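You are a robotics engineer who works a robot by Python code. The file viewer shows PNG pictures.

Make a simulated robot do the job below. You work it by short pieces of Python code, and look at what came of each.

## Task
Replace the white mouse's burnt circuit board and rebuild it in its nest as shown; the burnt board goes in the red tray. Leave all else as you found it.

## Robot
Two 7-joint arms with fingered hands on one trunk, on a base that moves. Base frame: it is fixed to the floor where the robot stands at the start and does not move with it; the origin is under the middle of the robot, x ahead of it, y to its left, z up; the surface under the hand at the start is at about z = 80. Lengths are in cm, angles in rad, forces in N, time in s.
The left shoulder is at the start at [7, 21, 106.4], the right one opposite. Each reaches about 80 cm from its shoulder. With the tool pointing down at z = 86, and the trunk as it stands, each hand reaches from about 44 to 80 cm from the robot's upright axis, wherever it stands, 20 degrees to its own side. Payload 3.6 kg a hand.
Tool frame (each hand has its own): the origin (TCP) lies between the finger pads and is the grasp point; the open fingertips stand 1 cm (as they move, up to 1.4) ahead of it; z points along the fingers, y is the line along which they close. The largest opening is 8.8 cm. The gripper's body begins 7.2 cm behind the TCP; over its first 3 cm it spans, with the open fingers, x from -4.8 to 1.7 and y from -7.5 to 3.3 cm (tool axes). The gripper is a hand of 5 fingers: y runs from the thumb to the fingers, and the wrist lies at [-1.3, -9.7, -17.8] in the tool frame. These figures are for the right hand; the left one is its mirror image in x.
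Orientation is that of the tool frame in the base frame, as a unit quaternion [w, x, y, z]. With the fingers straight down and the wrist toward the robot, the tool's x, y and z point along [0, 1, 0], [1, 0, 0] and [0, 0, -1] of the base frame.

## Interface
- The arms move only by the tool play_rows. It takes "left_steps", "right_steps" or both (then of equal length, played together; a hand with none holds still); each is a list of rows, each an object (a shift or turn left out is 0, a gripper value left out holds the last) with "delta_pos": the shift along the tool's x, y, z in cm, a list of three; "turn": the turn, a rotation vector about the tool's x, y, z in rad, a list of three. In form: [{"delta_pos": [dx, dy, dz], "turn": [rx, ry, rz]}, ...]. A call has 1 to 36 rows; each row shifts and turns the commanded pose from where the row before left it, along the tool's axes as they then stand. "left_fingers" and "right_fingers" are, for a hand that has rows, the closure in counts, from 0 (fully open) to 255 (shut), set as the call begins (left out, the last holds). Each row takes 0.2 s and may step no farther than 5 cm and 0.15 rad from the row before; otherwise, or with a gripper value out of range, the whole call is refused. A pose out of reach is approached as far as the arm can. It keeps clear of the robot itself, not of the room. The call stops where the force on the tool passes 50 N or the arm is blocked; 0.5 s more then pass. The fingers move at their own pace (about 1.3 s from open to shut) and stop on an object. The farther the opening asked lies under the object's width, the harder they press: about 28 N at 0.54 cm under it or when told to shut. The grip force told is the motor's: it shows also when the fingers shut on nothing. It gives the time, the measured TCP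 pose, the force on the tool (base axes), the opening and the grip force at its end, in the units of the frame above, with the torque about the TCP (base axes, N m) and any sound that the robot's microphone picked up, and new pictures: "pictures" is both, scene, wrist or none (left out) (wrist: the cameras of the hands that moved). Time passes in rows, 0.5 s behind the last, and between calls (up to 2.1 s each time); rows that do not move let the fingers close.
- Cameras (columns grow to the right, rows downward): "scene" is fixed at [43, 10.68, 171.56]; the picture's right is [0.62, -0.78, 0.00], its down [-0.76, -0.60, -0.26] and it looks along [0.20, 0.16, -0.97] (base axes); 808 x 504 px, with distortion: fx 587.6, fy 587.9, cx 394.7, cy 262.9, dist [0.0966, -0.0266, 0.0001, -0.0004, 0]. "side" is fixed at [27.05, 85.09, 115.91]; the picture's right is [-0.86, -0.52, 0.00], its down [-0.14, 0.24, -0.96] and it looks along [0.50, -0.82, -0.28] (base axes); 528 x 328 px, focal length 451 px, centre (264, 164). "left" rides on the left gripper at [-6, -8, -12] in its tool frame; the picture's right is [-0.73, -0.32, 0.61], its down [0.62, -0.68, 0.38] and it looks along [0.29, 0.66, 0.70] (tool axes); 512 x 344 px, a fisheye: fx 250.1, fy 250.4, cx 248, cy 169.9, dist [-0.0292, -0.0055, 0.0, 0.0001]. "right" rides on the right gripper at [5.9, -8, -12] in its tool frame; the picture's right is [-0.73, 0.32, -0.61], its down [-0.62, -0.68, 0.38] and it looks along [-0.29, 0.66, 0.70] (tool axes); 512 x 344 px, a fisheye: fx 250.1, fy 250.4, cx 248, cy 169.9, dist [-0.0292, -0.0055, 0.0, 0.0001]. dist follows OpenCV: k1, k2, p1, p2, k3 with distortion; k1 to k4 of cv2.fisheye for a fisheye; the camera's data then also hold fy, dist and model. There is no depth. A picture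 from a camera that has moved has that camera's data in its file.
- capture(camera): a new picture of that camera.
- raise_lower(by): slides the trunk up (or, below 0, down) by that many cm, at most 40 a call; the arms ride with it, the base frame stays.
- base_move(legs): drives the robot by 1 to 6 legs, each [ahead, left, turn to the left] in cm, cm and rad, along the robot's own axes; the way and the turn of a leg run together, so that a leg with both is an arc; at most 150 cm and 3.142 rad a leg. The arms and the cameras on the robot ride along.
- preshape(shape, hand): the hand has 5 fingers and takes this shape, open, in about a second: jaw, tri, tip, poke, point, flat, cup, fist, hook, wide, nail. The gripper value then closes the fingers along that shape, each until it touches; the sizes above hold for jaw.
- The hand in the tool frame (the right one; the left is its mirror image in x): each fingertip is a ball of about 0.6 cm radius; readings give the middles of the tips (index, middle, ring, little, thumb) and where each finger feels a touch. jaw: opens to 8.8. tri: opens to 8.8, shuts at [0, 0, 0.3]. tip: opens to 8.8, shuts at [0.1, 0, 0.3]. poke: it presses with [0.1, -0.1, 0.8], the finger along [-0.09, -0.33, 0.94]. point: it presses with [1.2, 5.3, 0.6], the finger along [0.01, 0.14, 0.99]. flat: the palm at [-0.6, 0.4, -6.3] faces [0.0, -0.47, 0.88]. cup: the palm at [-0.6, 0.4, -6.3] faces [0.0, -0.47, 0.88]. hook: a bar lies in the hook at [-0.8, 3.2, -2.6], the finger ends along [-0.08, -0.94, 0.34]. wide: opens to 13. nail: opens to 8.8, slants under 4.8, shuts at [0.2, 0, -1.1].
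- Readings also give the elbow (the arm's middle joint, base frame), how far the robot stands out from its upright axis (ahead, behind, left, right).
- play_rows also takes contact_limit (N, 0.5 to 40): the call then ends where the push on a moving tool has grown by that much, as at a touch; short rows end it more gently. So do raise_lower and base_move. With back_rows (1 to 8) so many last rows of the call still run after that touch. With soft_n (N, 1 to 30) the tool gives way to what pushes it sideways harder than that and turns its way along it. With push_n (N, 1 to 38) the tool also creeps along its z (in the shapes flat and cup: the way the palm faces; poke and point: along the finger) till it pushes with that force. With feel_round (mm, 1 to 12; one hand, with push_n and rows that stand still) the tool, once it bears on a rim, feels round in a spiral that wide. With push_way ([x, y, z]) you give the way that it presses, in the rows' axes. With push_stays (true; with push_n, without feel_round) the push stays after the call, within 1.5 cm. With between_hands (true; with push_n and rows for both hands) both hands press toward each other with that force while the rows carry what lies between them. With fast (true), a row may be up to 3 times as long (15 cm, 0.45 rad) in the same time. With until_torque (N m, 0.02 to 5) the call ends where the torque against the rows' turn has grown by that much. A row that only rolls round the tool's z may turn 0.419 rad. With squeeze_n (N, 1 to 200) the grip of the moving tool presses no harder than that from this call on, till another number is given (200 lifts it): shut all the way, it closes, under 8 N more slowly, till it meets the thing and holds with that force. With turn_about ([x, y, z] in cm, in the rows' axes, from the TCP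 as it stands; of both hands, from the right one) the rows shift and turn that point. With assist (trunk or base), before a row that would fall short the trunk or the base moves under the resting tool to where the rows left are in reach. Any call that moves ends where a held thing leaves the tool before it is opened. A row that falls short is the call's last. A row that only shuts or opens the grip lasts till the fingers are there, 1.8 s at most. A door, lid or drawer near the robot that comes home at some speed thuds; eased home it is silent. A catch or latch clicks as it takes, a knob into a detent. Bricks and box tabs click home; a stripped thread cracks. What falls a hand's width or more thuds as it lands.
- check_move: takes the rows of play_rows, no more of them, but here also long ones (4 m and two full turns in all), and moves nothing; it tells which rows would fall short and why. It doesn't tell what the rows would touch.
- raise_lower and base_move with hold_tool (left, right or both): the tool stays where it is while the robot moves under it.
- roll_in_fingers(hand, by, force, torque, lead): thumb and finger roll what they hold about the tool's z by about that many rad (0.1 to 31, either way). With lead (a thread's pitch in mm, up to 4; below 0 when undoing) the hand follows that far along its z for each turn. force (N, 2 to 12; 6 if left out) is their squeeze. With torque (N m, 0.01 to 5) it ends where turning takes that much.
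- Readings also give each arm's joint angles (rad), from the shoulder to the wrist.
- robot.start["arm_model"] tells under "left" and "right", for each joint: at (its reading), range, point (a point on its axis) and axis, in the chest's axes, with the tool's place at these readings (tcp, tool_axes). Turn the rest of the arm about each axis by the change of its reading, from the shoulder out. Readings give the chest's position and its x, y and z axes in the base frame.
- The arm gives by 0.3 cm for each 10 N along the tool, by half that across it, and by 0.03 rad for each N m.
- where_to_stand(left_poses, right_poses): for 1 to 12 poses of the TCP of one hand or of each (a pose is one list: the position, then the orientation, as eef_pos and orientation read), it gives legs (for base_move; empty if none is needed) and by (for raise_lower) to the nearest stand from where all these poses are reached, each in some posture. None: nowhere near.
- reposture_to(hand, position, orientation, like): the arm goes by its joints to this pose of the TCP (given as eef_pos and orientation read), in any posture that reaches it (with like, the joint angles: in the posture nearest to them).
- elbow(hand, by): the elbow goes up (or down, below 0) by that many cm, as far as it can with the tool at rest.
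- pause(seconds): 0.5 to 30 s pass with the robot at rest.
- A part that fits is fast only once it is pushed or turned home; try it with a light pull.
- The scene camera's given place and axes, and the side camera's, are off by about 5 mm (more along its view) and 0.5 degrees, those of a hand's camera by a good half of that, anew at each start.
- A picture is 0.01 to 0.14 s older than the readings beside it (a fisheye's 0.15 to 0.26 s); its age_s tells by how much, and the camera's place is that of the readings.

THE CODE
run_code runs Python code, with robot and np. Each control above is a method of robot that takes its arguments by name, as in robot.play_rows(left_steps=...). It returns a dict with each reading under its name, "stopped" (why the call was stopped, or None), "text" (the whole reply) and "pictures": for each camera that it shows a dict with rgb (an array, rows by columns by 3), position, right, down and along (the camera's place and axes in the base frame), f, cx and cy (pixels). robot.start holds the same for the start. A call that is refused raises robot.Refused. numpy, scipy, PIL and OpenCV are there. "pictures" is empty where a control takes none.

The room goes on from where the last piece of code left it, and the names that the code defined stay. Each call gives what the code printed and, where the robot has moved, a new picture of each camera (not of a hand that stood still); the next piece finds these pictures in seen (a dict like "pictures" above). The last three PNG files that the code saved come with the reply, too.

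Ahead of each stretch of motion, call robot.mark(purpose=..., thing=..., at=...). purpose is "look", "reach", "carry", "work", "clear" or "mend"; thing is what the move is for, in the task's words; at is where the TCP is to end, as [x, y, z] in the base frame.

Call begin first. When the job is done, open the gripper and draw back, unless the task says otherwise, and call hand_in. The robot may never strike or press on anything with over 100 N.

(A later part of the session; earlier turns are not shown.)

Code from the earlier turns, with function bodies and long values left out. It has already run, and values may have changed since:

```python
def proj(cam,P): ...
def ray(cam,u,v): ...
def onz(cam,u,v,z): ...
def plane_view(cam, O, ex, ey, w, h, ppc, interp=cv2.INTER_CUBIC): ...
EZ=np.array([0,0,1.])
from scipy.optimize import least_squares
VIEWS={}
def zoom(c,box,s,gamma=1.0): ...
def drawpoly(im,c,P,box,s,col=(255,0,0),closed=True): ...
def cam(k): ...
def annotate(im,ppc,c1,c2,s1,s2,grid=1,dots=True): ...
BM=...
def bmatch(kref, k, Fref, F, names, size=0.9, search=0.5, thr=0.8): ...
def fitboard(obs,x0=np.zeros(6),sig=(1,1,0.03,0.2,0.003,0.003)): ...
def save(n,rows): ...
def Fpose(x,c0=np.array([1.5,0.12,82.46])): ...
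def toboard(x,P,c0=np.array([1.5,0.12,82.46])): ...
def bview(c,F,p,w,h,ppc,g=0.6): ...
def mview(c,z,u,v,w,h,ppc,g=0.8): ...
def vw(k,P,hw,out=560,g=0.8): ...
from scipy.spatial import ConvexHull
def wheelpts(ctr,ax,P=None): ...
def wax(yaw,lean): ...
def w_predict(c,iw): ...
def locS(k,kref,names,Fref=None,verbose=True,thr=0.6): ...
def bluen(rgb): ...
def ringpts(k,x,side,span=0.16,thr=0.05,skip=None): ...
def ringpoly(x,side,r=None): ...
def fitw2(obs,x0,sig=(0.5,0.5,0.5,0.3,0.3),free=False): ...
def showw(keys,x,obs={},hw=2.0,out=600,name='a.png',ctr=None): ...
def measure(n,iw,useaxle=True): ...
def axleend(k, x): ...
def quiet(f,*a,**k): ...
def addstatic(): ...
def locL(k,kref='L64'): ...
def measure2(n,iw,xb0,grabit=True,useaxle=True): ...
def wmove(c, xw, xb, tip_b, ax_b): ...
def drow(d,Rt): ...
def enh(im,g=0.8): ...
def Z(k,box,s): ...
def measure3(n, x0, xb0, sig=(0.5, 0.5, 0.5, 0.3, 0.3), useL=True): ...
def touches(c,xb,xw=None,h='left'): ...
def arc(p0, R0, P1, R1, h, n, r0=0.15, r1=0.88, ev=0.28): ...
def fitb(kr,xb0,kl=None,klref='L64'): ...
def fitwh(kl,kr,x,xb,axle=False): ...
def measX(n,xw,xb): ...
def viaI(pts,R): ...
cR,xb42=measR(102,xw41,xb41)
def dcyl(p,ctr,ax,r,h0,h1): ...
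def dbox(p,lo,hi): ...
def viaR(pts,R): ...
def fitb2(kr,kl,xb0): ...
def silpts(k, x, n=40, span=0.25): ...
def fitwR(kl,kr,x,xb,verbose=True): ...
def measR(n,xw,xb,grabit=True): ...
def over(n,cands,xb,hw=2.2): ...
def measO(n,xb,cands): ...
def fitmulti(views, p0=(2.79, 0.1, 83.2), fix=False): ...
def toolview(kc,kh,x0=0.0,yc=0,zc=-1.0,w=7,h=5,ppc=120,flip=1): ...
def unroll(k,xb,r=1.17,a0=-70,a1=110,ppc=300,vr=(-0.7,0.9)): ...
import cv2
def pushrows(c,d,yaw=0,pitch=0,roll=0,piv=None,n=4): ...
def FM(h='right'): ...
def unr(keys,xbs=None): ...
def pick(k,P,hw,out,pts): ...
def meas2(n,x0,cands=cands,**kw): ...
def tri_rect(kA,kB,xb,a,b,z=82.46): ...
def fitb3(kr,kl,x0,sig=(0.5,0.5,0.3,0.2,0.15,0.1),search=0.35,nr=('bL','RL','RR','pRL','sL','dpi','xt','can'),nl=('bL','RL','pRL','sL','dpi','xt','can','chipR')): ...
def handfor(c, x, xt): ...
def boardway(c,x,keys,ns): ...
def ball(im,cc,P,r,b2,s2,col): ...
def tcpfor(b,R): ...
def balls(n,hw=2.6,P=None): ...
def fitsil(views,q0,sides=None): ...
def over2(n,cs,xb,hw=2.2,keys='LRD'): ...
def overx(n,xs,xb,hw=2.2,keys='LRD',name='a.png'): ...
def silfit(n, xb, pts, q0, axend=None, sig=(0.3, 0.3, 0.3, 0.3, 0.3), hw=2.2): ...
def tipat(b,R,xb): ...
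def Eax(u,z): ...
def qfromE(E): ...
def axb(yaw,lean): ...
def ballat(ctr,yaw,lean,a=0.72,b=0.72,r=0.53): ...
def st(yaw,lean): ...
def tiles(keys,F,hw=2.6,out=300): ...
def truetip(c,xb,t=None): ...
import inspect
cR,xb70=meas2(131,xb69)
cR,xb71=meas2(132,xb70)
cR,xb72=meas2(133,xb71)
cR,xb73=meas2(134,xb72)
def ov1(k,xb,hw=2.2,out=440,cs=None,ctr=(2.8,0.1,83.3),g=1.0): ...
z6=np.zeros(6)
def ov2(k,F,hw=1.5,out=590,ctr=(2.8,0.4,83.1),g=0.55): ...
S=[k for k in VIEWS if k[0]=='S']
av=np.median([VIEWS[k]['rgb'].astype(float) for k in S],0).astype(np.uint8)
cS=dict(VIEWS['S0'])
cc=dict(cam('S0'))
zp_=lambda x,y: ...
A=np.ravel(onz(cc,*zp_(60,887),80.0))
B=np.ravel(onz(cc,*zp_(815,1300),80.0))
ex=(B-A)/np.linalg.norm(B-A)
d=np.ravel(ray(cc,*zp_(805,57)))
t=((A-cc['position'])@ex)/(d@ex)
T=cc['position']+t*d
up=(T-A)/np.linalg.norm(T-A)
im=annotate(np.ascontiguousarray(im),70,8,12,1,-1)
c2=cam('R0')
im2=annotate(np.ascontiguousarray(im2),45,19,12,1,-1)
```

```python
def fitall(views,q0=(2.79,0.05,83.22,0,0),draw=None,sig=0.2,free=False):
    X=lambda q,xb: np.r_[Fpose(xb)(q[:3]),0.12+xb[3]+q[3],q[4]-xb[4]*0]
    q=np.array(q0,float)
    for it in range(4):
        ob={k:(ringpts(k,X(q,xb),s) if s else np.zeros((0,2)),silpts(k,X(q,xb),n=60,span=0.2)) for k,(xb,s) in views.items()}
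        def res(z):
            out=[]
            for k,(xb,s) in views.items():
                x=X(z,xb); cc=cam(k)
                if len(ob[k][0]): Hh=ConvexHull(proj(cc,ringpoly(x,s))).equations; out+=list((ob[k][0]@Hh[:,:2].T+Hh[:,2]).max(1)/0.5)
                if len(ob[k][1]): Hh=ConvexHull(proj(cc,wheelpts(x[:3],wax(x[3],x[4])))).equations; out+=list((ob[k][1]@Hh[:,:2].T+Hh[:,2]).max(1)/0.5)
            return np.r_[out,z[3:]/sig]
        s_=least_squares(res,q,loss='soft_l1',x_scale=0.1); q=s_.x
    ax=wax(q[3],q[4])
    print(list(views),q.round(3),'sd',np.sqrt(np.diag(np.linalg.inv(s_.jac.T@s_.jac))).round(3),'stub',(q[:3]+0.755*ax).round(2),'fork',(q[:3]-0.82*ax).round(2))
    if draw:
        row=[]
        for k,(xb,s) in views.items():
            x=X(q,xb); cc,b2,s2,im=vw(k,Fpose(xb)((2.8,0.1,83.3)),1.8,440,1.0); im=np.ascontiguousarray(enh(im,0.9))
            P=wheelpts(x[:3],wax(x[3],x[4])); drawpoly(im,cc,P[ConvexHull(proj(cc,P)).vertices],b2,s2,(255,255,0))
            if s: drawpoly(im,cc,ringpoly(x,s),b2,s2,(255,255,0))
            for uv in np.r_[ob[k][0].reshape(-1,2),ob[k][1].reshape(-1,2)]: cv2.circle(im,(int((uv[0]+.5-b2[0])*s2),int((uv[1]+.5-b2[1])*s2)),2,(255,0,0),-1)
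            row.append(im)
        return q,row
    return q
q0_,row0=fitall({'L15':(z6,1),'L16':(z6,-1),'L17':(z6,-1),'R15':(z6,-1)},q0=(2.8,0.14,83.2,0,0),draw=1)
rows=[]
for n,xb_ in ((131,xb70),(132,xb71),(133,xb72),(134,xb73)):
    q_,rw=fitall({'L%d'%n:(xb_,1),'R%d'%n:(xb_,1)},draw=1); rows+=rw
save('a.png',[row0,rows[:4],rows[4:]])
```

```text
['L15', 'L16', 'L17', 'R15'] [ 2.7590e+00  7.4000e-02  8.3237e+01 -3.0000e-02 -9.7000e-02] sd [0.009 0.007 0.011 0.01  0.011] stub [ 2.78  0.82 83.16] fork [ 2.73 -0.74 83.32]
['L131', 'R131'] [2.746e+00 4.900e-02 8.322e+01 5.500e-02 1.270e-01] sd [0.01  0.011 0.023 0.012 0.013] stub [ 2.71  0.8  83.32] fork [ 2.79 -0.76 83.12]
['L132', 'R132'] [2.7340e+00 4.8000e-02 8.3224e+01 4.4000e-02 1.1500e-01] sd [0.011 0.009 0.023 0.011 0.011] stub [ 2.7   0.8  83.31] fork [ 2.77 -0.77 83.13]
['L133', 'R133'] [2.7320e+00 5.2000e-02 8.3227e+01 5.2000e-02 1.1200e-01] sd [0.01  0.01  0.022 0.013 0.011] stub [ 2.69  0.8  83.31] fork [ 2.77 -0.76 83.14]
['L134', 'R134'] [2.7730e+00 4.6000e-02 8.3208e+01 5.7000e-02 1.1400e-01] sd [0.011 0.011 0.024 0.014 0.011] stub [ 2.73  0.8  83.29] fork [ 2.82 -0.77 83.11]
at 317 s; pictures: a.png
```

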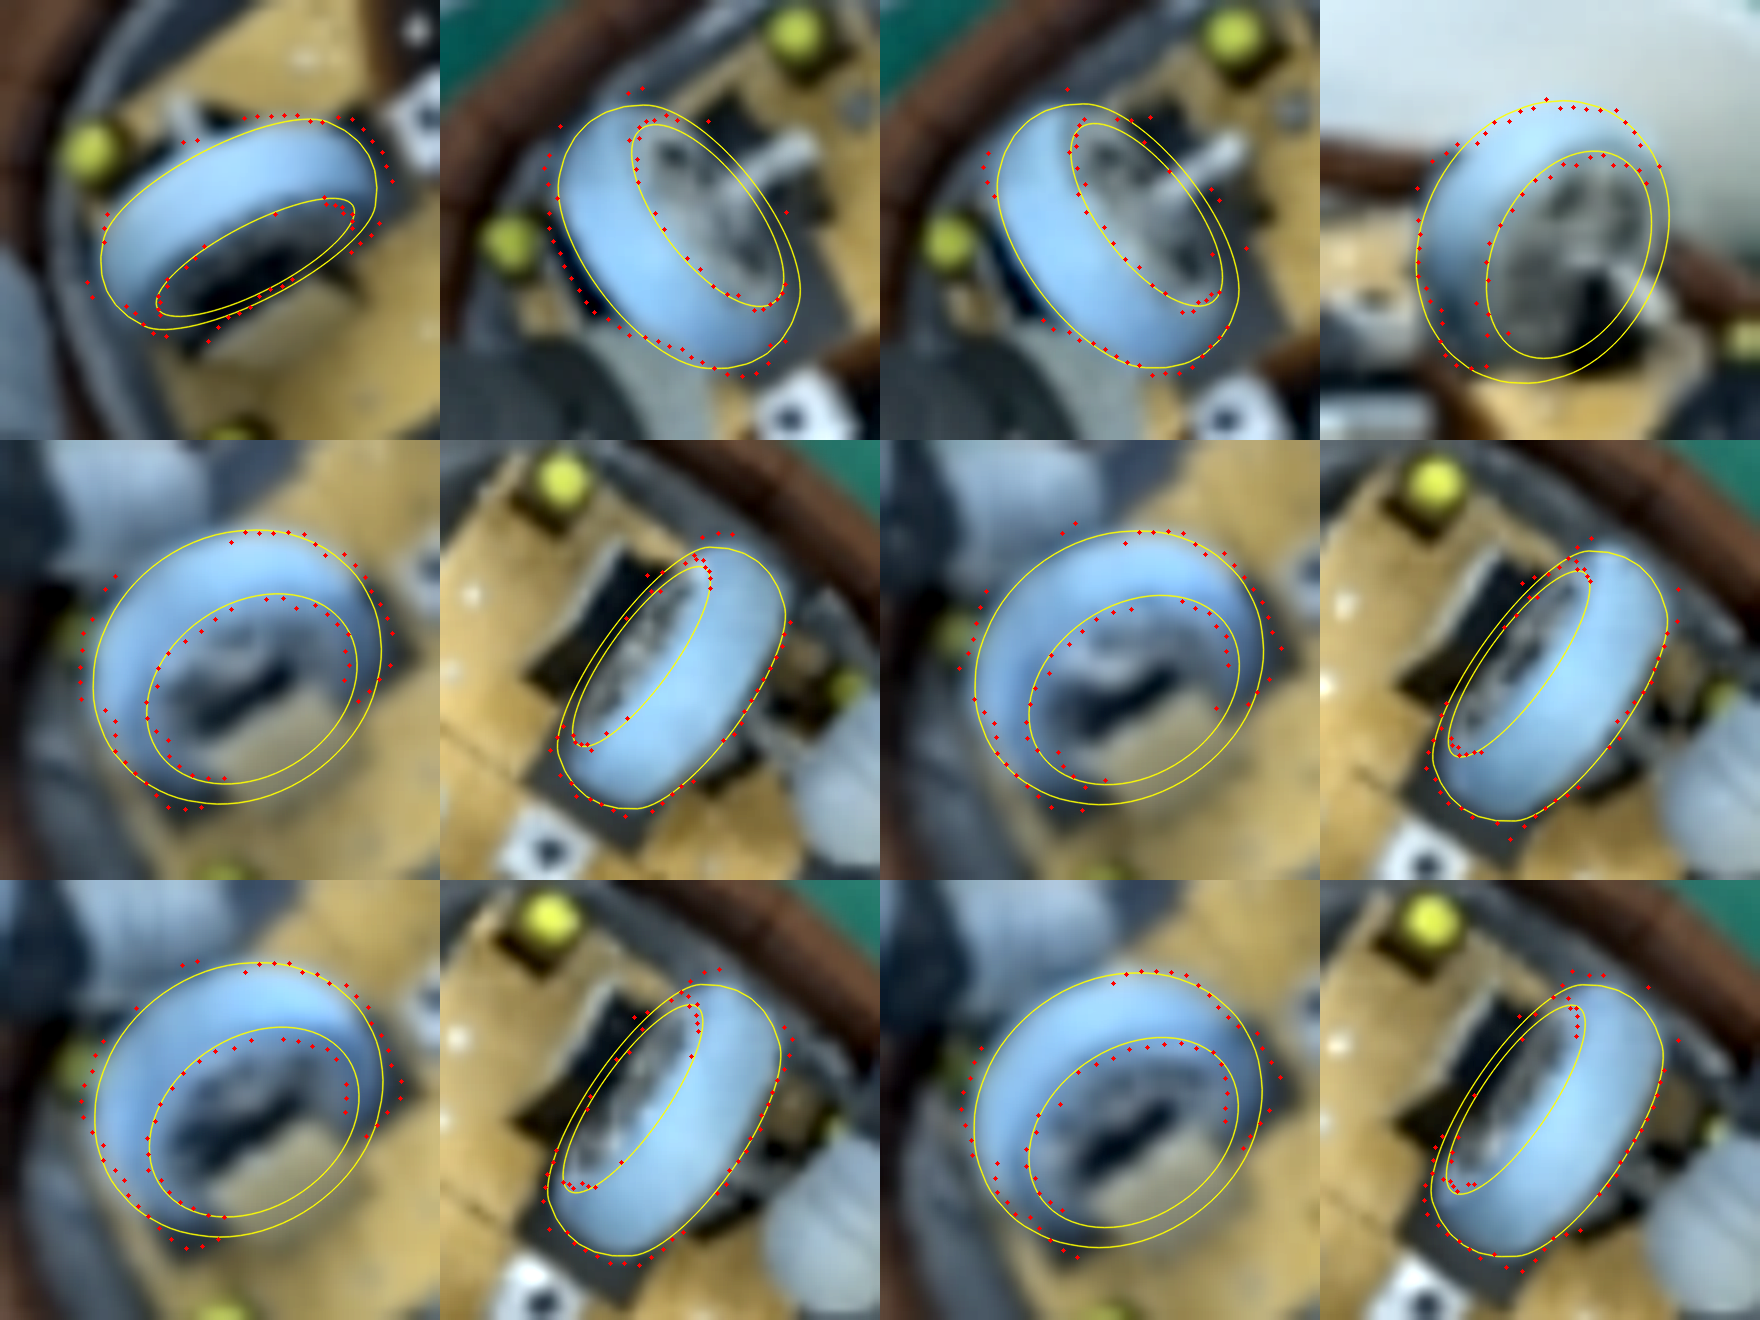

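```python
def tyrepts(ctr,ax,sh,nt=120):
    r,w,rc=sh; a=np.cross(ax,EZ);a/=np.linalg.norm(a);b_=np.cross(a,ax);t=np.linspace(0,2*np.pi,nt,endpoint=False)[:,None]
    ph=np.linspace(0,np.pi/2,6); prof=[(s*(w-rc+rc*np.sin(p)),r-rc+rc*np.cos(p)) for s in(-1,1) for p in ph]
    return np.concatenate([ctr+o*ax+rr*(np.cos(t)*a+np.sin(t)*b_) for o,rr in prof])
BOXES=[((2.28,0.55,82.3),(3.26,1.1,83.7)),((2.3,-0.95,82.3),(3.2,-0.62,83.55)),((-1,0.5,82.3),(4.4,2.2,82.5)),((-1,-2.2,82.3),(4.4,-0.6,82.5)),((-1,-1,82.3),(1.55,1,82.5)),((3.97,-1,82.3),(4.4,1,82.5)),((0.75,-0.35,82.4),(1.4,0.35,82.9))]
def occl(pb,cb):
    d=cb-pb
    for lo,hi in BOXES:
        t1=(np.array(lo)-pb)/d; t2=(np.array(hi)-pb)/d; a=np.minimum(t1,t2).max(); b=np.maximum(t1,t2).min()
        if b>max(a,0): return True
    return False
def Xq(q,xb): 
    F=Fpose(xb); ab=wax(q[3],q[4]); c=F(q[:3]); ax=F(np.array(q[:3])+ab)-c
    return c,ax/np.linalg.norm(ax)
def edges(k,xb,q,sh,n=70,span=2.6):
    cc=cam(k); ctr,ax=Xq(q,xb); P3=tyrepts(ctr,ax,sh); P=proj(cc,P3); hv=ConvexHull(P).vertices; H=np.r_[P[hv],P[hv[:1]]]; H3=np.r_[P3[hv],P3[hv[:1]]]
    d=np.r_[0,np.cumsum(np.linalg.norm(np.diff(H,axis=0),axis=1))]; g=lambda s,A:np.array([np.interp(s%d[-1],d,A[:,i]) for i in range(A.shape[1])])
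    im=cc['rgb'].astype(np.float32); cb=toboard(xb,cc['position']); out=[]; rr=np.linspace(-span,span,53)
    for t in np.linspace(0,d[-1],n,endpoint=False):
        if occl(toboard(xb,g(t,H3)),cb): continue
        p=g(t,H); tg=g(t+1,H)-g(t-1,H); nr=np.array([tg[1],-tg[0]]); nr/=np.linalg.norm(nr)
        if nr@(p-H.mean(0))<0: nr=-nr
        uv=(p+rr[:,None]*nr).astype(np.float32); pr=cv2.remap(im,uv[None,:,0],uv[None,:,1],cv2.INTER_CUBIC)[0]
        ci,co=pr[:8].mean(0),pr[-8:].mean(0); dc=ci-co
        if np.linalg.norm(dc)<45 or ci[2]-ci[0]<25: continue
        s=(pr-co)@dc/(dc@dc)
        if s.max()>1.25 or s.min()<-0.25: continue
        i=np.where((s[:-1]>=.5)&(s[1:]<.5))[0]
        if len(i)!=1: continue
        i=i[0]; out.append(uv[i]+(uv[i+1]-uv[i])*(s[i]-.5)/(s[i]-s[i+1]))
    return np.array(out).reshape(-1,2)
def fitsets(sets,qs,sh=(1.17,0.34,0.15),shsig=(0.05,0.03,0.05),asig=0.2,draw=True):
    z=np.r_[np.ravel(qs),sh]; sh0=np.array(sh)
    for it in range(4):
        ob=[{k:edges(k,xb,z[5*i:5*i+5],z[-3:]) for k,xb in s.items()} for i,s in enumerate(sets)]
        def res(z):
            out=[]
            for i,s in enumerate(sets):
                for k,xb in s.items():
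                    Hh=ConvexHull(proj(cam(k),tyrepts(*Xq(z[5*i:5*i+5],xb),z[-3:],60))).equations
                    if len(ob[i][k]): out+=list((ob[i][k]@Hh[:,:2].T+Hh[:,2]).max(1)/0.4)
                out+=list(z[5*i+3:5*i+5]/asig)
            return np.r_[out,(z[-3:]-sh0)/shsig]
        s_=least_squares(res,z,loss='soft_l1',x_scale=0.1); z=s_.x
    sd=np.sqrt(np.diag(np.linalg.inv(s_.jac.T@s_.jac))); np.set_printoptions(suppress=True)
    tiles_=[]
    for i,s in enumerate(sets):
        q=z[5*i:5*i+5]; ax=wax(q[3],q[4]); print(list(s),q.round(3),'sd',sd[5*i:5*i+5].round(3),'stub',(q[:3]+0.755*ax).round(2),'fork',(q[:3]-0.82*ax).round(2))
        for k,xb in s.items():
            cc,b2,s2,im=vw(k,Fpose(xb)((2.8,0.1,83.3)),1.8,440,1.0); im=np.ascontiguousarray(enh(im,0.9))
            P=tyrepts(*Xq(q,xb),z[-3:]); drawpoly(im,cc,P[ConvexHull(proj(cc,P)).vertices],b2,s2,(255,255,0))
            for uv in ob[i][k]: cv2.circle(im,(int((uv[0]+.5-b2[0])*s2),int((uv[1]+.5-b2[1])*s2)),2,(255,0,0),-1)
            cv2.putText(im,k,(5,20),0,0.7,(255,255,0),2); tiles_.append(im[:440,:440])
    print('shape',z[-3:].round(3),sd[-3:].round(3))
    if draw:
        tiles_=tiles_[:12]
        while len(tiles_)%4: tiles_.append(np.zeros_like(tiles_[0]))
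        save('a.png',[tiles_[i:i+4] for i in range(0,len(tiles_),4)])
    return z
sets=[{'L15':z6,'L16':z6,'L17':z6,'R15':z6},{'L131':xb70,'R131':xb70,'L132':xb71,'R132':xb71},{'L133':xb72,'R133':xb72,'L134':xb73,'R134':xb73}]
zz=fitsets(sets,[(2.8,0.14,83.2,0,0),(2.79,0.04,83.21,0,0),(2.79,0.04,83.21,0,0)])
```

```text
['L15', 'L16', 'L17', 'R15'] [ 2.778  0.136 83.289 -0.012  0.013] sd [0.009 0.011 0.015 0.011 0.016] stub [ 2.79  0.89 83.3 ] fork [ 2.77 -0.68 83.28]
['L131', 'R131', 'L132', 'R132'] [ 2.764  0.027 83.276  0.005 -0.003] sd [0.006 0.007 0.012 0.01  0.016] stub [ 2.76  0.78 83.27] fork [ 2.77 -0.79 83.28]
['L133', 'R133', 'L134', 'R134'] [ 2.772  0.031 83.256  0.012  0.013] sd [0.007 0.007 0.013 0.01  0.015] stub [ 2.76  0.79 83.27] fork [ 2.78 -0.79 83.25]
shape [1.163 0.364 0.259] [0.004 0.015 0.026]
at 317 s; pictures: a.png
```

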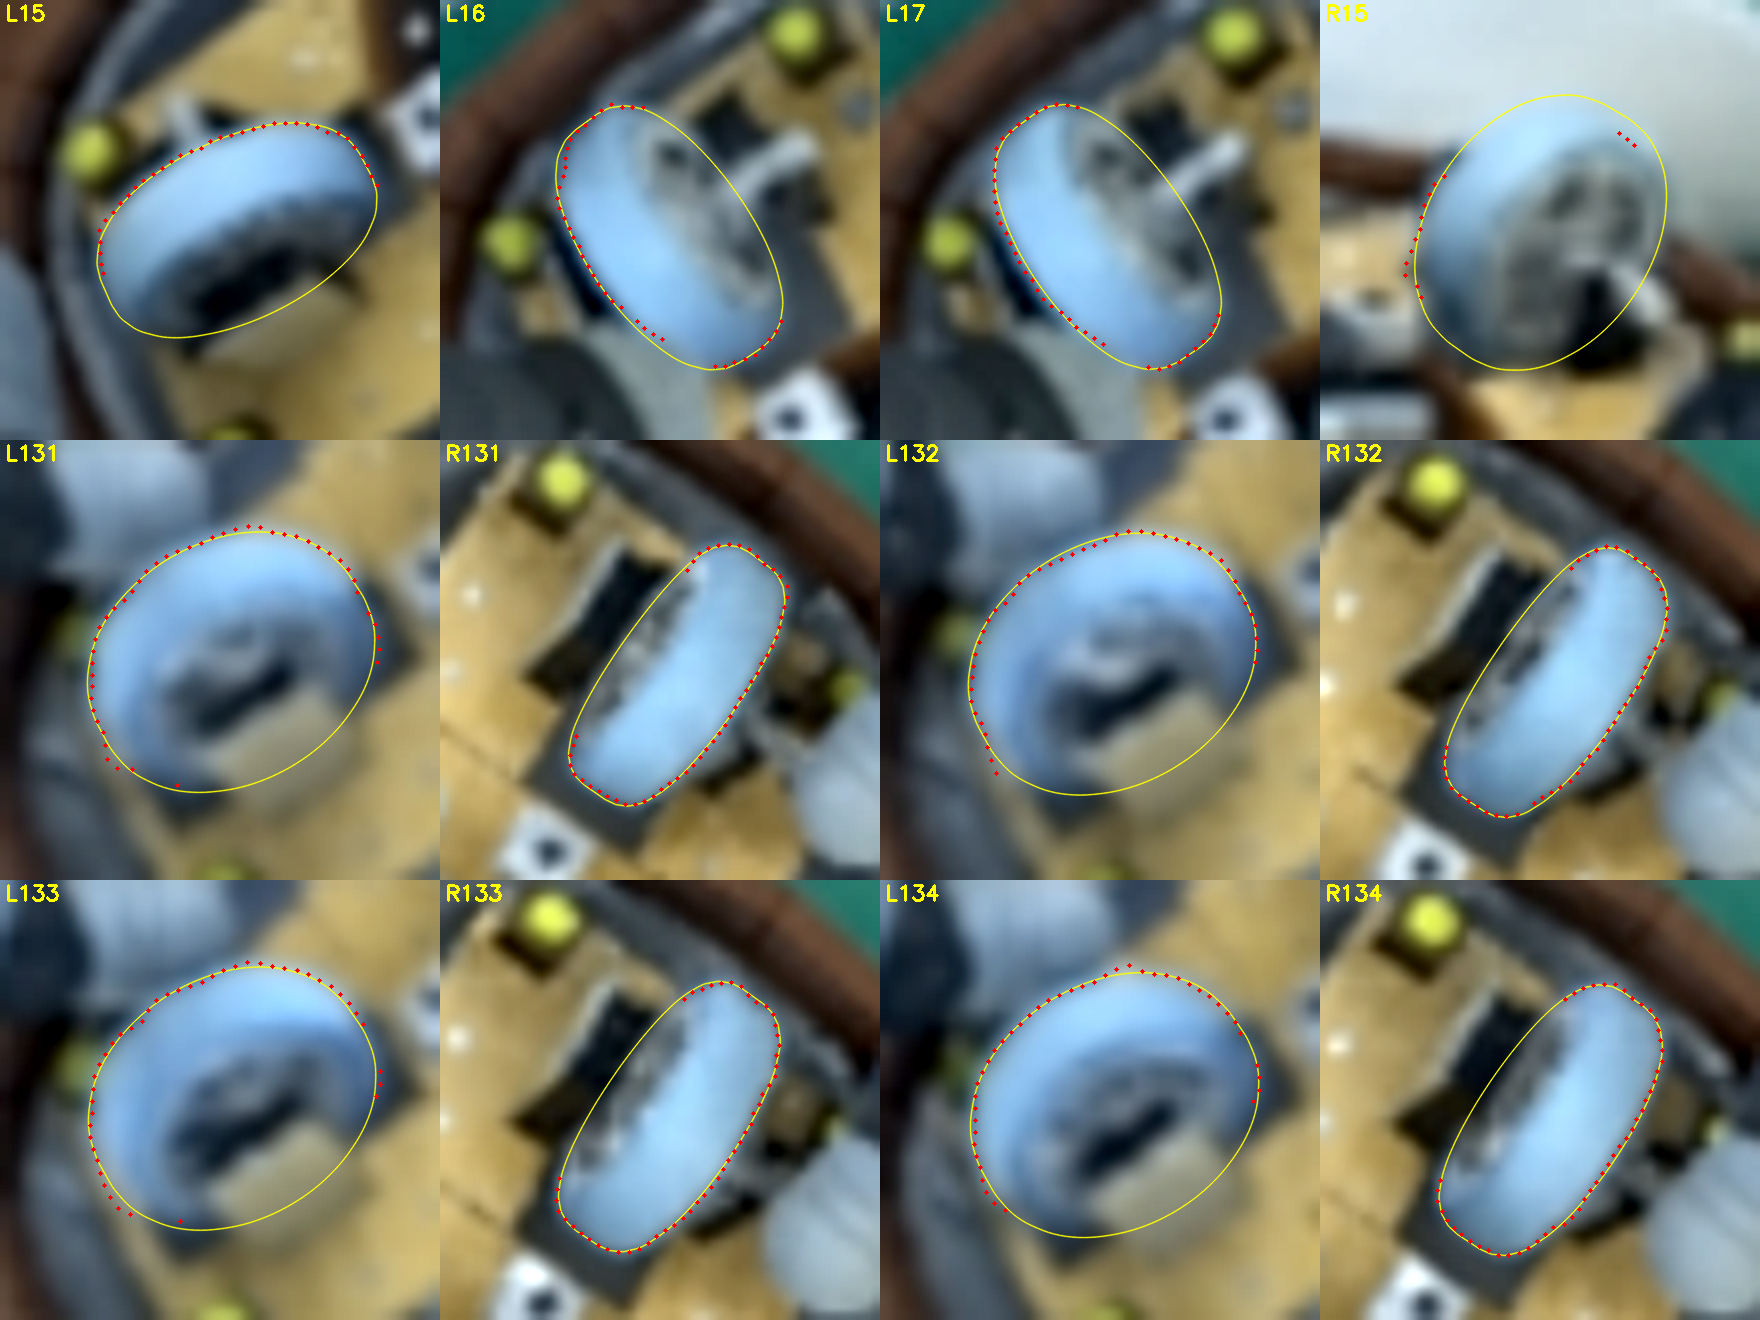

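```python
save('a.png',[[mview(cam(k),81.9,1.5,0.0,7.5,8.5,115) for k in ('R41','L41')]])
save('b.png',[[mview(cam(k),82.3,0,0.0,8,12.5,74) for k in ('L15','R134','L134')]])
```

```text
code91:9: RuntimeWarning: invalid value encountered in divide
  im=(np.clip((im-lo)/(hi-lo),0,1)**g*255).astype(np.uint8); return annotate(im,ppc,p[1],p[0],-1,-1)
code91:9: RuntimeWarning: invalid value encountered in cast
  im=(np.clip((im-lo)/(hi-lo),0,1)**g*255).astype(np.uint8); return annotate(im,ppc,p[1],p[0],-1,-1)
at 317 s; pictures: a.png, b.png
```

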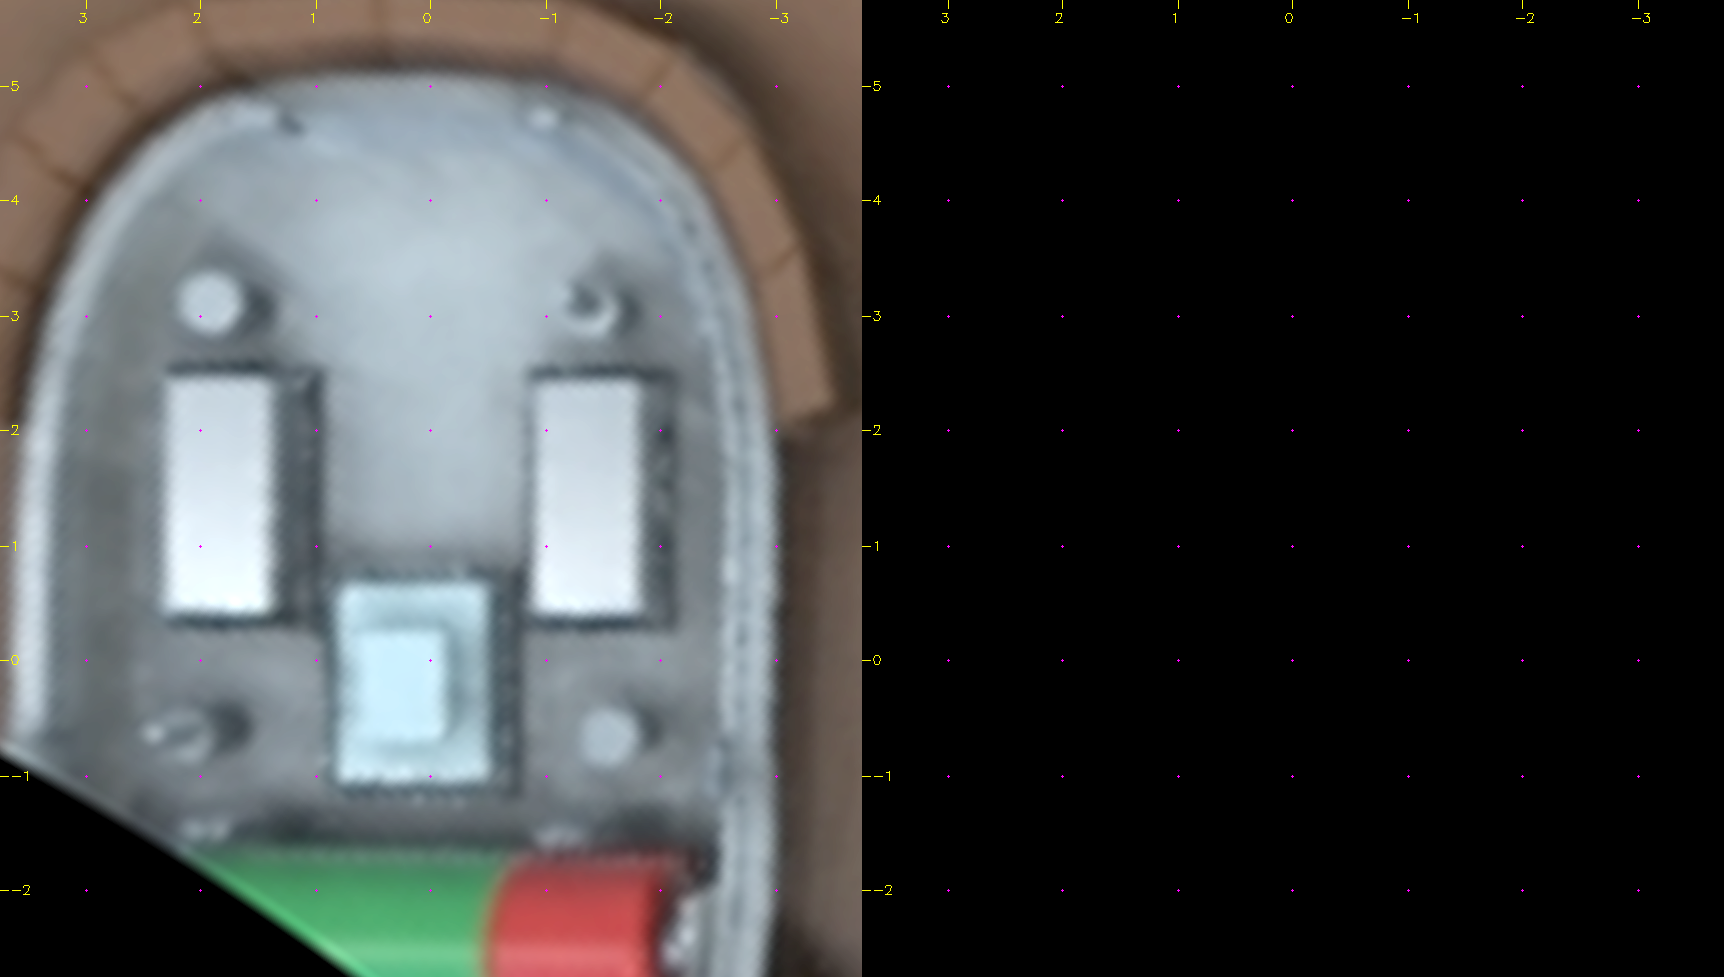

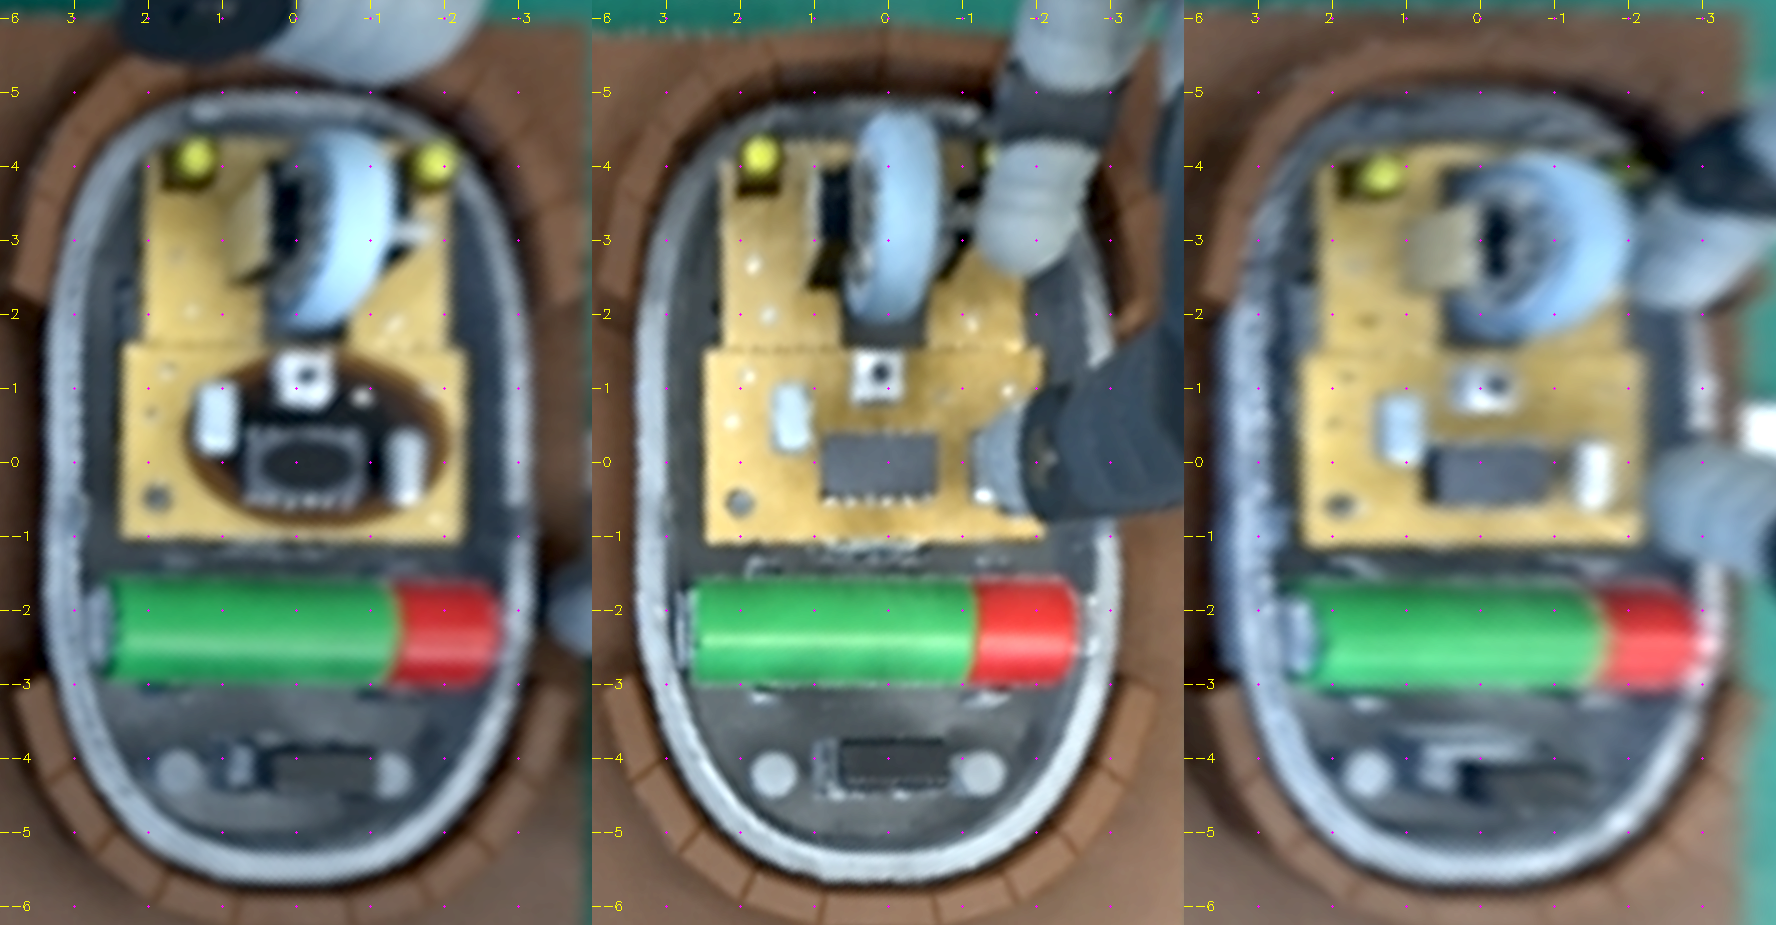

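```python
print({k:np.round(v,2).tolist() for k,v in BM.items()})
def refitb(views,x0,ref,names,sig=(0.5,0.5,0.3,0.2,0.1,0.1)):
    x=np.array(x0,float)
    for it in range(3):
        ob={k:bmatch(ref[k][0],k,Fpose(ref[k][1]),Fpose(x),names,thr=0.7,size=0.9,search=0.3) for k in views}
        x=quiet(fitboard,ob,x0,sig=sig)
    return fitboard(ob,x0,sig=sig)
nm=[n for n in BM]
x57=refitb(['R57','R59'],z6,{'R57':('L16',z6),'R59':('L16',z6)},[n for n in nm if n in ('bL','bR','RL','RR','pRL','pFR','sL','sR','dpi','xt','can')])
save('a.png',[[bview(cam(k),Fpose(x_),(2.4,0.1,82.46),4.0,4.4,220,0.6) for k,x_ in (('R59',x57),('R134',xb73))],])
save('b.png',[[bview(cam(k),Fpose(x_),(2.4,0.1,82.46),4.0,4.4,220,0.6) for k,x_ in (('L16',z6),('L15',z6))],])
```

```text
{'RR': [-1.09, -2.17, 82.4], 'RL': [-1.03, 2.41, 82.48], 'sL': [1.5, 2.4, 82.5], 'sR': [1.5, -2.17, 82.45], 'bR': [3.75, -1.46, 83.01], 'bL': [3.79, 1.64, 82.99], 'dpi': [1.03, 0.12, 82.86], 'pRL': [-0.52, 1.94, 82.51], 'pFR': [3.12, -1.46, 82.44], 'FL': [4.2, 2.13, 82.46], 'FR': [4.2, -1.89, 82.46], 'xt': [-0.17, -1.28, 82.75], 'chipR': [-0.13, -0.64, 82.76], 'can': [0.5, 1.28, 82.78]}
board [-0.112  0.058  0.02   0.002  0.006  0.004] sd [0.016 0.024 0.033 0.003 0.006 0.006] res 0.79 {'R57': ['RR', 'RL', 'bR', 'bL', 'pRL', 'pFR', 'can'], 'R59': ['RR', 'RL', 'bR', 'bL', 'dpi', 'pRL', 'pFR', 'can']}
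at 317 s; pictures: a.png, b.png
```

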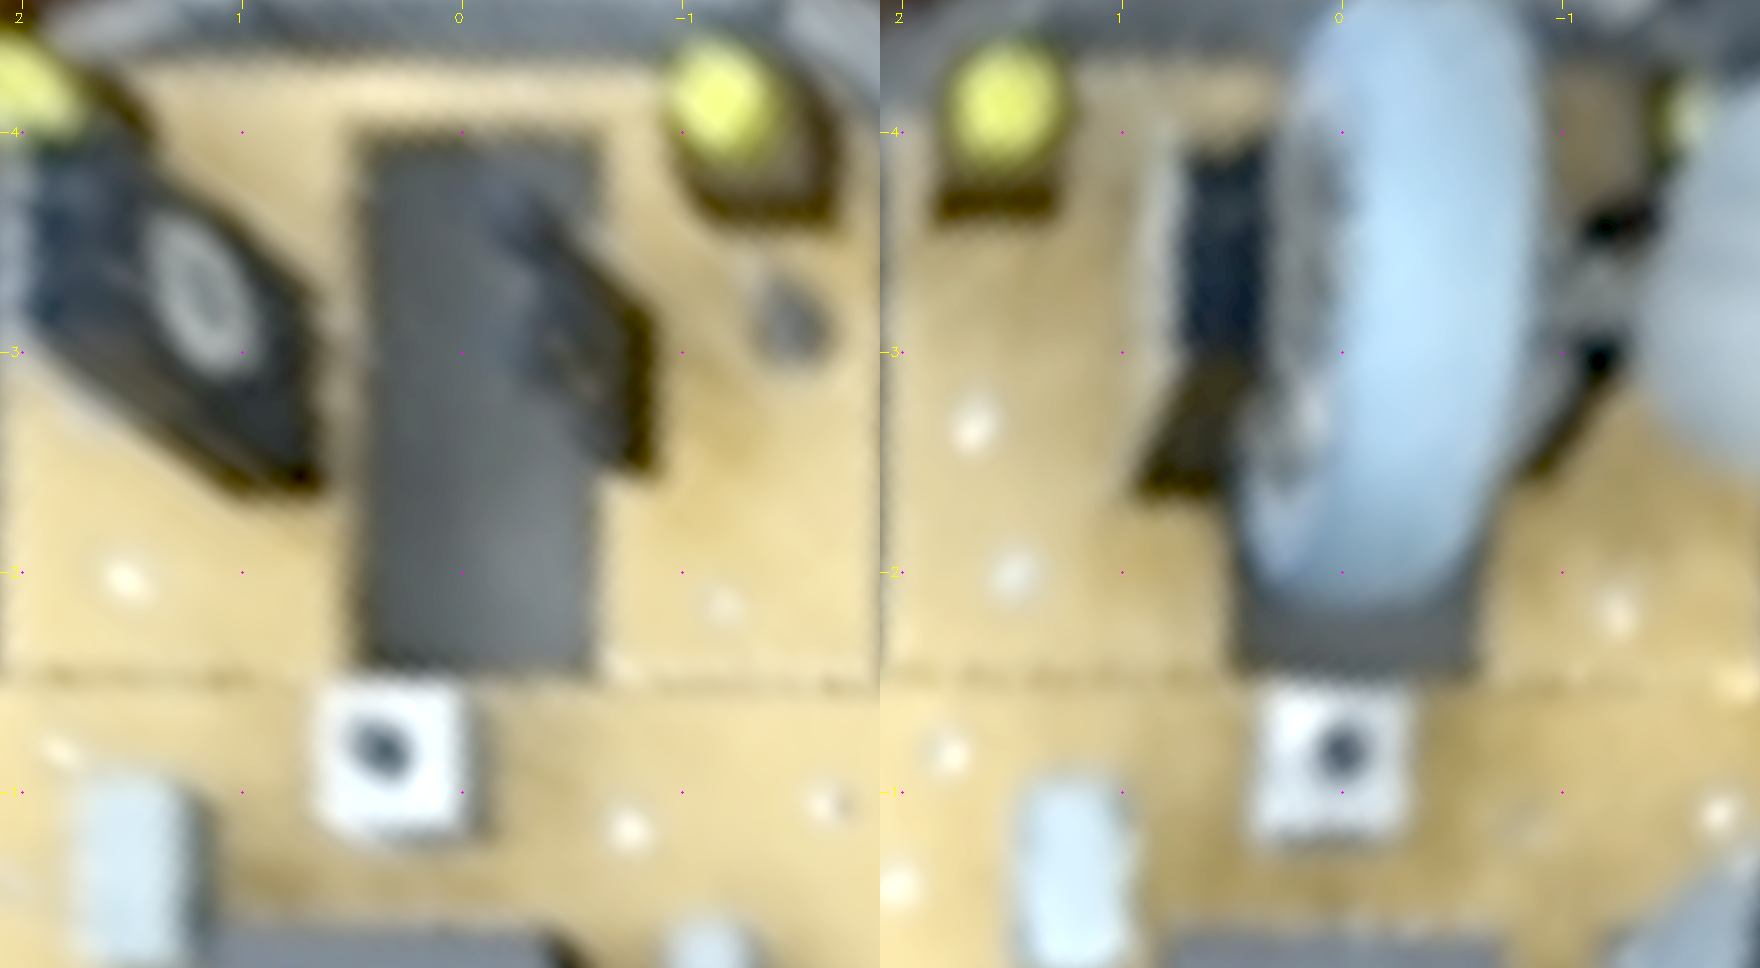

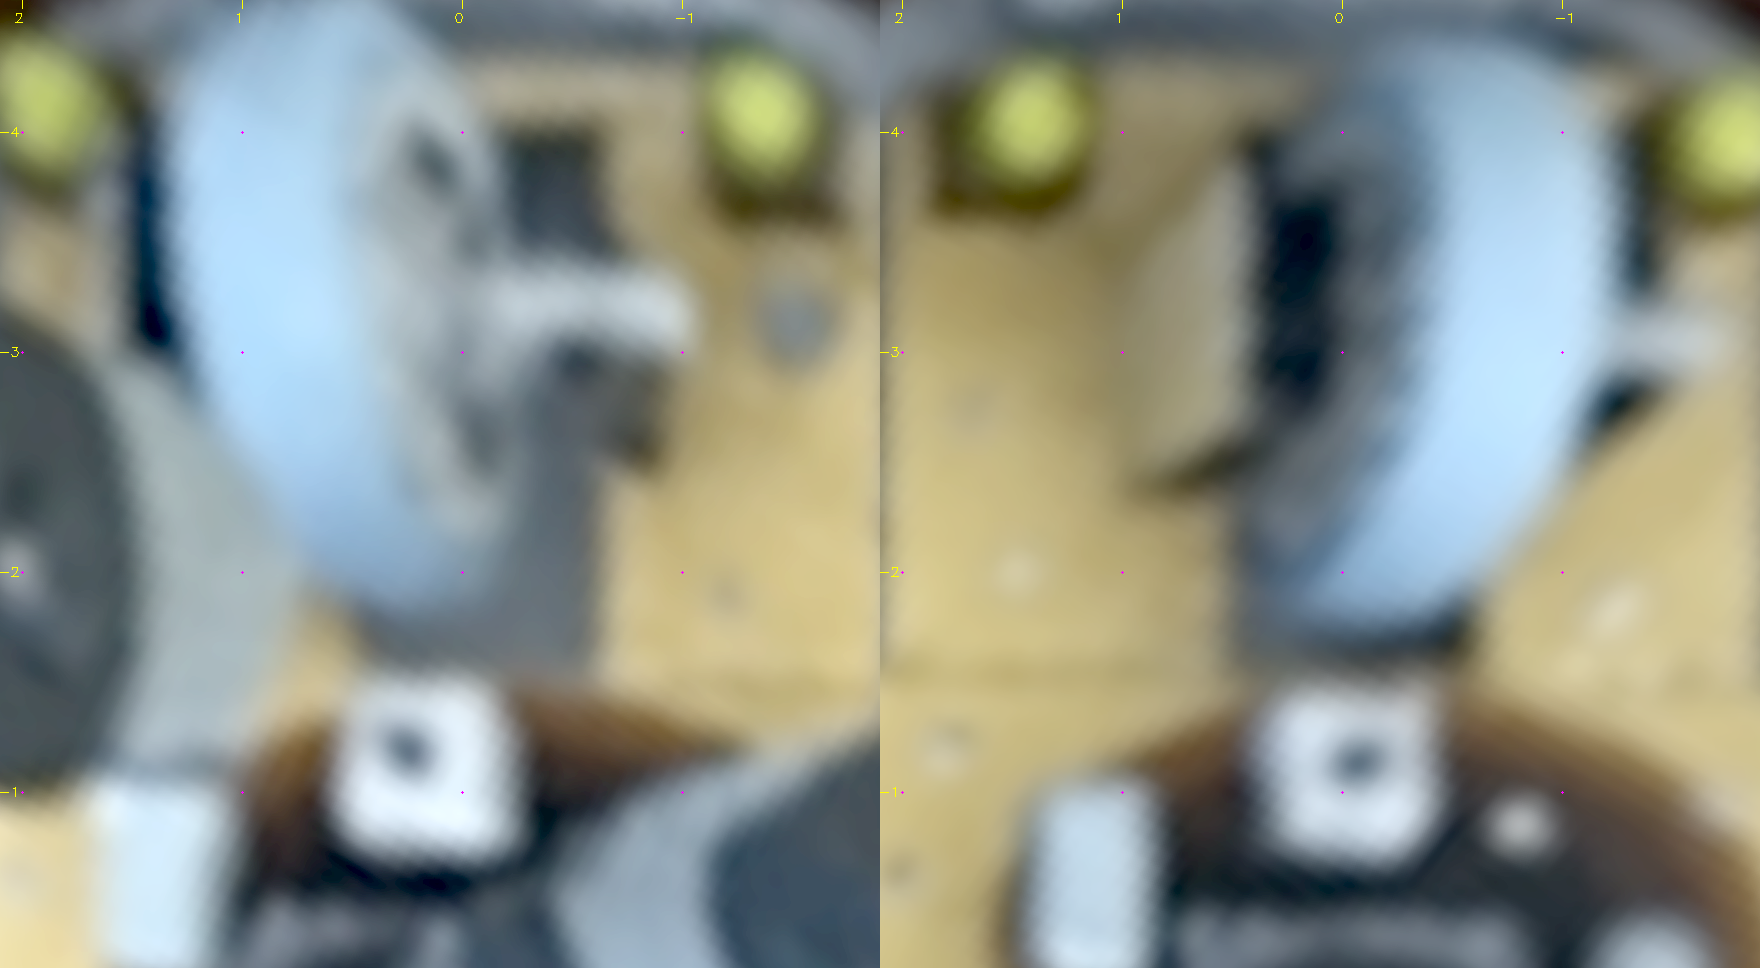

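```python
SH=zz[-3:]
def fit1(n,xb,q0=(2.78,0.0,83.27,0,0),keys='LR'):
    z=np.array(q0,float); s={a+'%d'%n:xb for a in keys}
    for it in range(4):
        ob={k:edges(k,xb,z,SH,span=3.2 if it<2 else 2.6) for k in s}
        def res(z):
            out=[]
            for k in s:
                Hh=ConvexHull(proj(cam(k),tyrepts(*Xq(z,xb),SH,60))).equations
                if len(ob[k]): out+=list((ob[k]@Hh[:,:2].T+Hh[:,2]).max(1)/0.4)
            return np.r_[out,z[3:]/0.2,(z[:3]-q0[:3])/0.3]
        s_=least_squares(res,z,loss='soft_l1',x_scale=0.1); z=s_.x
    ax=wax(z[3],z[4]); print(n,z.round(2),'n',[len(o) for o in ob.values()],'rms %.2f'%(np.sqrt(np.mean(s_.fun[:-5]**2))*.4),'stub',(z[:3]+0.755*ax).round(2),'fork',(z[:3]-0.82*ax).round(2),'xb',np.round(xb,2))
    return z
import time; t0=time.time()
XB={}; x_=xb42
for n in range(102,131):
    try:
        x_=quiet(fitb3,'R%d'%n,'L%d'%n,x_ if abs(x_[1])<0.3 else xb42); XB[n]=x_; fit1(n,x_)
    except Exception as e: print(n,'err',e)
    if time.time()-t0>100: break
```

```text
102 [ 2.68  0.06 83.49 -0.17 -0.33] n [42, 43] rms 0.22 stub [ 2.8   0.76 83.24] fork [ 2.55 -0.7  83.75] xb [-0.04  0.03 -0.04  0.   -0.    0.  ]
103 [ 2.7   0.06 83.48 -0.1  -0.33] n [46, 42] rms 0.18 stub [ 2.78  0.77 83.23] fork [ 2.62 -0.71 83.74] xb [-0.04  0.03 -0.08  0.   -0.01  0.01]
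104 [ 2.75  0.03 83.29 -0.05 -0.05] n [43, 55] rms 0.29 stub [ 2.79  0.78 83.25] fork [ 2.71 -0.79 83.33] xb [-0.01  0.04 -0.06  0.02  0.    0.  ]
105 [ 2.76  0.03 83.31 -0.03 -0.06] n [42, 54] rms 0.32 stub [ 2.78  0.78 83.26] fork [ 2.73 -0.79 83.36] xb [-0.04  0.11 -0.05  0.01 -0.    0.01]
106 [ 2.78  0.06 83.35 -0.01 -0.11] n [40, 57] rms 0.29 stub [ 2.79  0.81 83.26] fork [ 2.76 -0.76 83.44] xb [-0.06  0.07 -0.05  0.04 -0.01  0.01]
107 [ 2.77  0.05 83.35  0.03 -0.14] n [38, 66] rms 0.49 stub [ 2.75  0.8  83.24] fork [ 2.8  -0.76 83.46] xb [-0.04  0.07 -0.05  0.04 -0.01  0.01]
108 [ 2.8   0.04 83.3   0.05 -0.08] n [37, 55] rms 0.53 stub [ 2.76  0.79 83.24] fork [ 2.84 -0.78 83.36] xb [-0.05  0.08 -0.02  0.03 -0.02  0.02]
109 [ 2.8   0.05 83.31  0.03 -0.09] n [37, 55] rms 0.56 stub [ 2.77  0.8  83.24] fork [ 2.83 -0.77 83.38] xb [-0.05  0.08 -0.02  0.03 -0.01  0.01]
110 [ 2.77  0.03 83.35 -0.03 -0.11] n [31, 45] rms 0.51 stub [ 2.8   0.78 83.27] fork [ 2.74 -0.78 83.44] xb [-0.02  0.13 -0.02  0.02 -0.    0.02]
numpy/_core/fromnumeric.py:3860: RuntimeWarning: Mean of empty slice.
  return _methods._mean(a, axis=axis, dtype=dtype,
numpy/_core/_methods.py:144: RuntimeWarning: invalid value encountered in scalar divide
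  ret = ret.dtype.type(ret / rcount)
111 [ 2.78  0.   83.27  0.   -0.  ] n [0, 0] rms nan stub [ 2.78  0.76 83.27] fork [ 2.78 -0.82 83.27] xb [ 0.23 -0.11 -0.06  0.03 -0.02  0.01]
112 [ 2.77  0.03 83.24  0.   -0.01] n [1, 0] rms 0.01 stub [ 2.77  0.78 83.23] fork [ 2.77 -0.79 83.25] xb [ 0.26 -0.04 -0.09  0.05 -0.04  0.  ]
113 [ 2.96 -0.08 83.06 -0.12 -0.23] n [8, 14] rms 0.34 stub [ 3.05  0.65 82.89] fork [ 2.87 -0.87 83.24] xb [ 0.25 -0.55 -0.48 -0.1  -0.22 -0.2 ]
114 [ 2.84 -0.4  83.4  -0.12 -0.72] n [13, 31] rms 0.66 stub [ 2.91  0.16 82.9 ] fork [ 2.77 -1.01 83.94] xb [ 0.15 -0.17 -0.09  0.01 -0.04 -0.02]
115 [ 2.68  0.05 83.59 -0.03 -0.06] n [41, 38] rms 0.38 stub [ 2.7   0.8  83.55] fork [ 2.66 -0.77 83.64] xb [ 0.01 -0.27  0.03  0.11 -0.04 -0.05]
116 [ 2.85  0.2  83.56  0.11  0.04] n [41, 23] rms 0.47 stub [ 2.76  0.95 83.59] fork [ 2.94 -0.61 83.53] xb [ 0.11 -0.09 -0.03 -0.05 -0.09 -0.07]
117 [ 2.75  0.02 83.29 -0.01 -0.03] n [47, 56] rms 0.39 stub [ 2.76  0.78 83.26] fork [ 2.75 -0.8  83.32] xb [-0.11  0.07  0.43  0.03 -0.02 -0.03]
118 [ 2.76  0.01 83.24 -0.   -0.04] n [47, 51] rms 0.37 stub [ 2.76  0.76 83.21] fork [ 2.76 -0.81 83.28] xb [-0.03  0.07 -0.03  0.03 -0.01 -0.01]
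119 [ 2.74 -0.06 83.25 -0.04 -0.03] n [43, 57] rms 0.36 stub [ 2.77  0.69 83.23] fork [ 2.71 -0.88 83.27] xb [-0.1   0.08 -0.05  0.01  0.   -0.  ]
120 [ 2.73 -0.1  83.27 -0.07 -0.05] n [43, 68] rms 0.39 stub [ 2.78  0.66 83.23] fork [ 2.68 -0.91 83.31] xb [-0.09  0.03 -0.03  0.01 -0.01 -0.  ]
121 [ 2.76  0.05 83.29 -0.   -0.02] n [41, 51] rms 0.18 stub [ 2.76  0.8  83.28] fork [ 2.76 -0.77 83.3 ] xb [-0.06  0.09 -0.09  0.01  0.02  0.  ]
122 [ 2.75  0.03 83.26 -0.03 -0.01] n [42, 49] rms 0.16 stub [ 2.77  0.79 83.26] fork [ 2.72 -0.79 83.26] xb [-0.06  0.12 -0.06  0.03  0.01 -0.01]
123 [ 2.74  0.03 83.27 -0.05 -0.02] n [44, 50] rms 0.23 stub [ 2.78  0.78 83.26] fork [ 2.7  -0.79 83.29] xb [-0.06  0.13 -0.04  0.02 -0.    0.  ]
124 [ 2.67  0.04 83.26 -0.13 -0.  ] n [32, 36] rms 0.44 stub [ 2.77  0.79 83.25] fork [ 2.56 -0.77 83.26] xb [-0.05  0.11 -0.08  0.03  0.   -0.01]
125 [ 2.48  0.05 83.35 -0.35 -0.04] n [41, 66] rms 0.31 stub [ 2.74  0.76 83.32] fork [ 2.2  -0.72 83.39] xb [-0.    0.06 -0.07  0.03  0.02  0.  ]
126 [ 2.58  0.15 83.33 -0.27 -0.01] n [34, 54] rms 0.52 stub [ 2.77  0.88 83.32] fork [ 2.36 -0.64 83.34] xb [ 0.02  0.1  -0.07  0.02  0.01 -0.01]
127 [ 2.53  0.05 83.28 -0.32  0.02] n [36, 57] rms 0.37 stub [ 2.77  0.77 83.29] fork [ 2.26 -0.73 83.26] xb [ 0.02  0.11 -0.06  0.02  0.    0.01]
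128 [ 2.87  0.06 83.44  0.2  -0.26] n [45, 61] rms 0.40 stub [ 2.73  0.77 83.25] fork [ 3.03 -0.72 83.66] xb [ 0.    0.07 -0.1   0.02 -0.    0.  ]
129 [ 2.74 -0.06 83.22  0.04  0.  ] n [46, 48] rms 0.29 stub [ 2.71  0.7  83.22] fork [ 2.77 -0.88 83.21] xb [-0.03  0.1  -0.06  0.02  0.   -0.  ]
130 [ 2.77  0.02 83.3   0.01 -0.01] n [46, 51] rms 0.26 stub [ 2.76  0.78 83.29] fork [ 2.77 -0.8  83.31] xb [-0.04  0.11 -0.06  0.01  0.01  0.01]
at 317 s; pictures: none, as the robot has not moved
```

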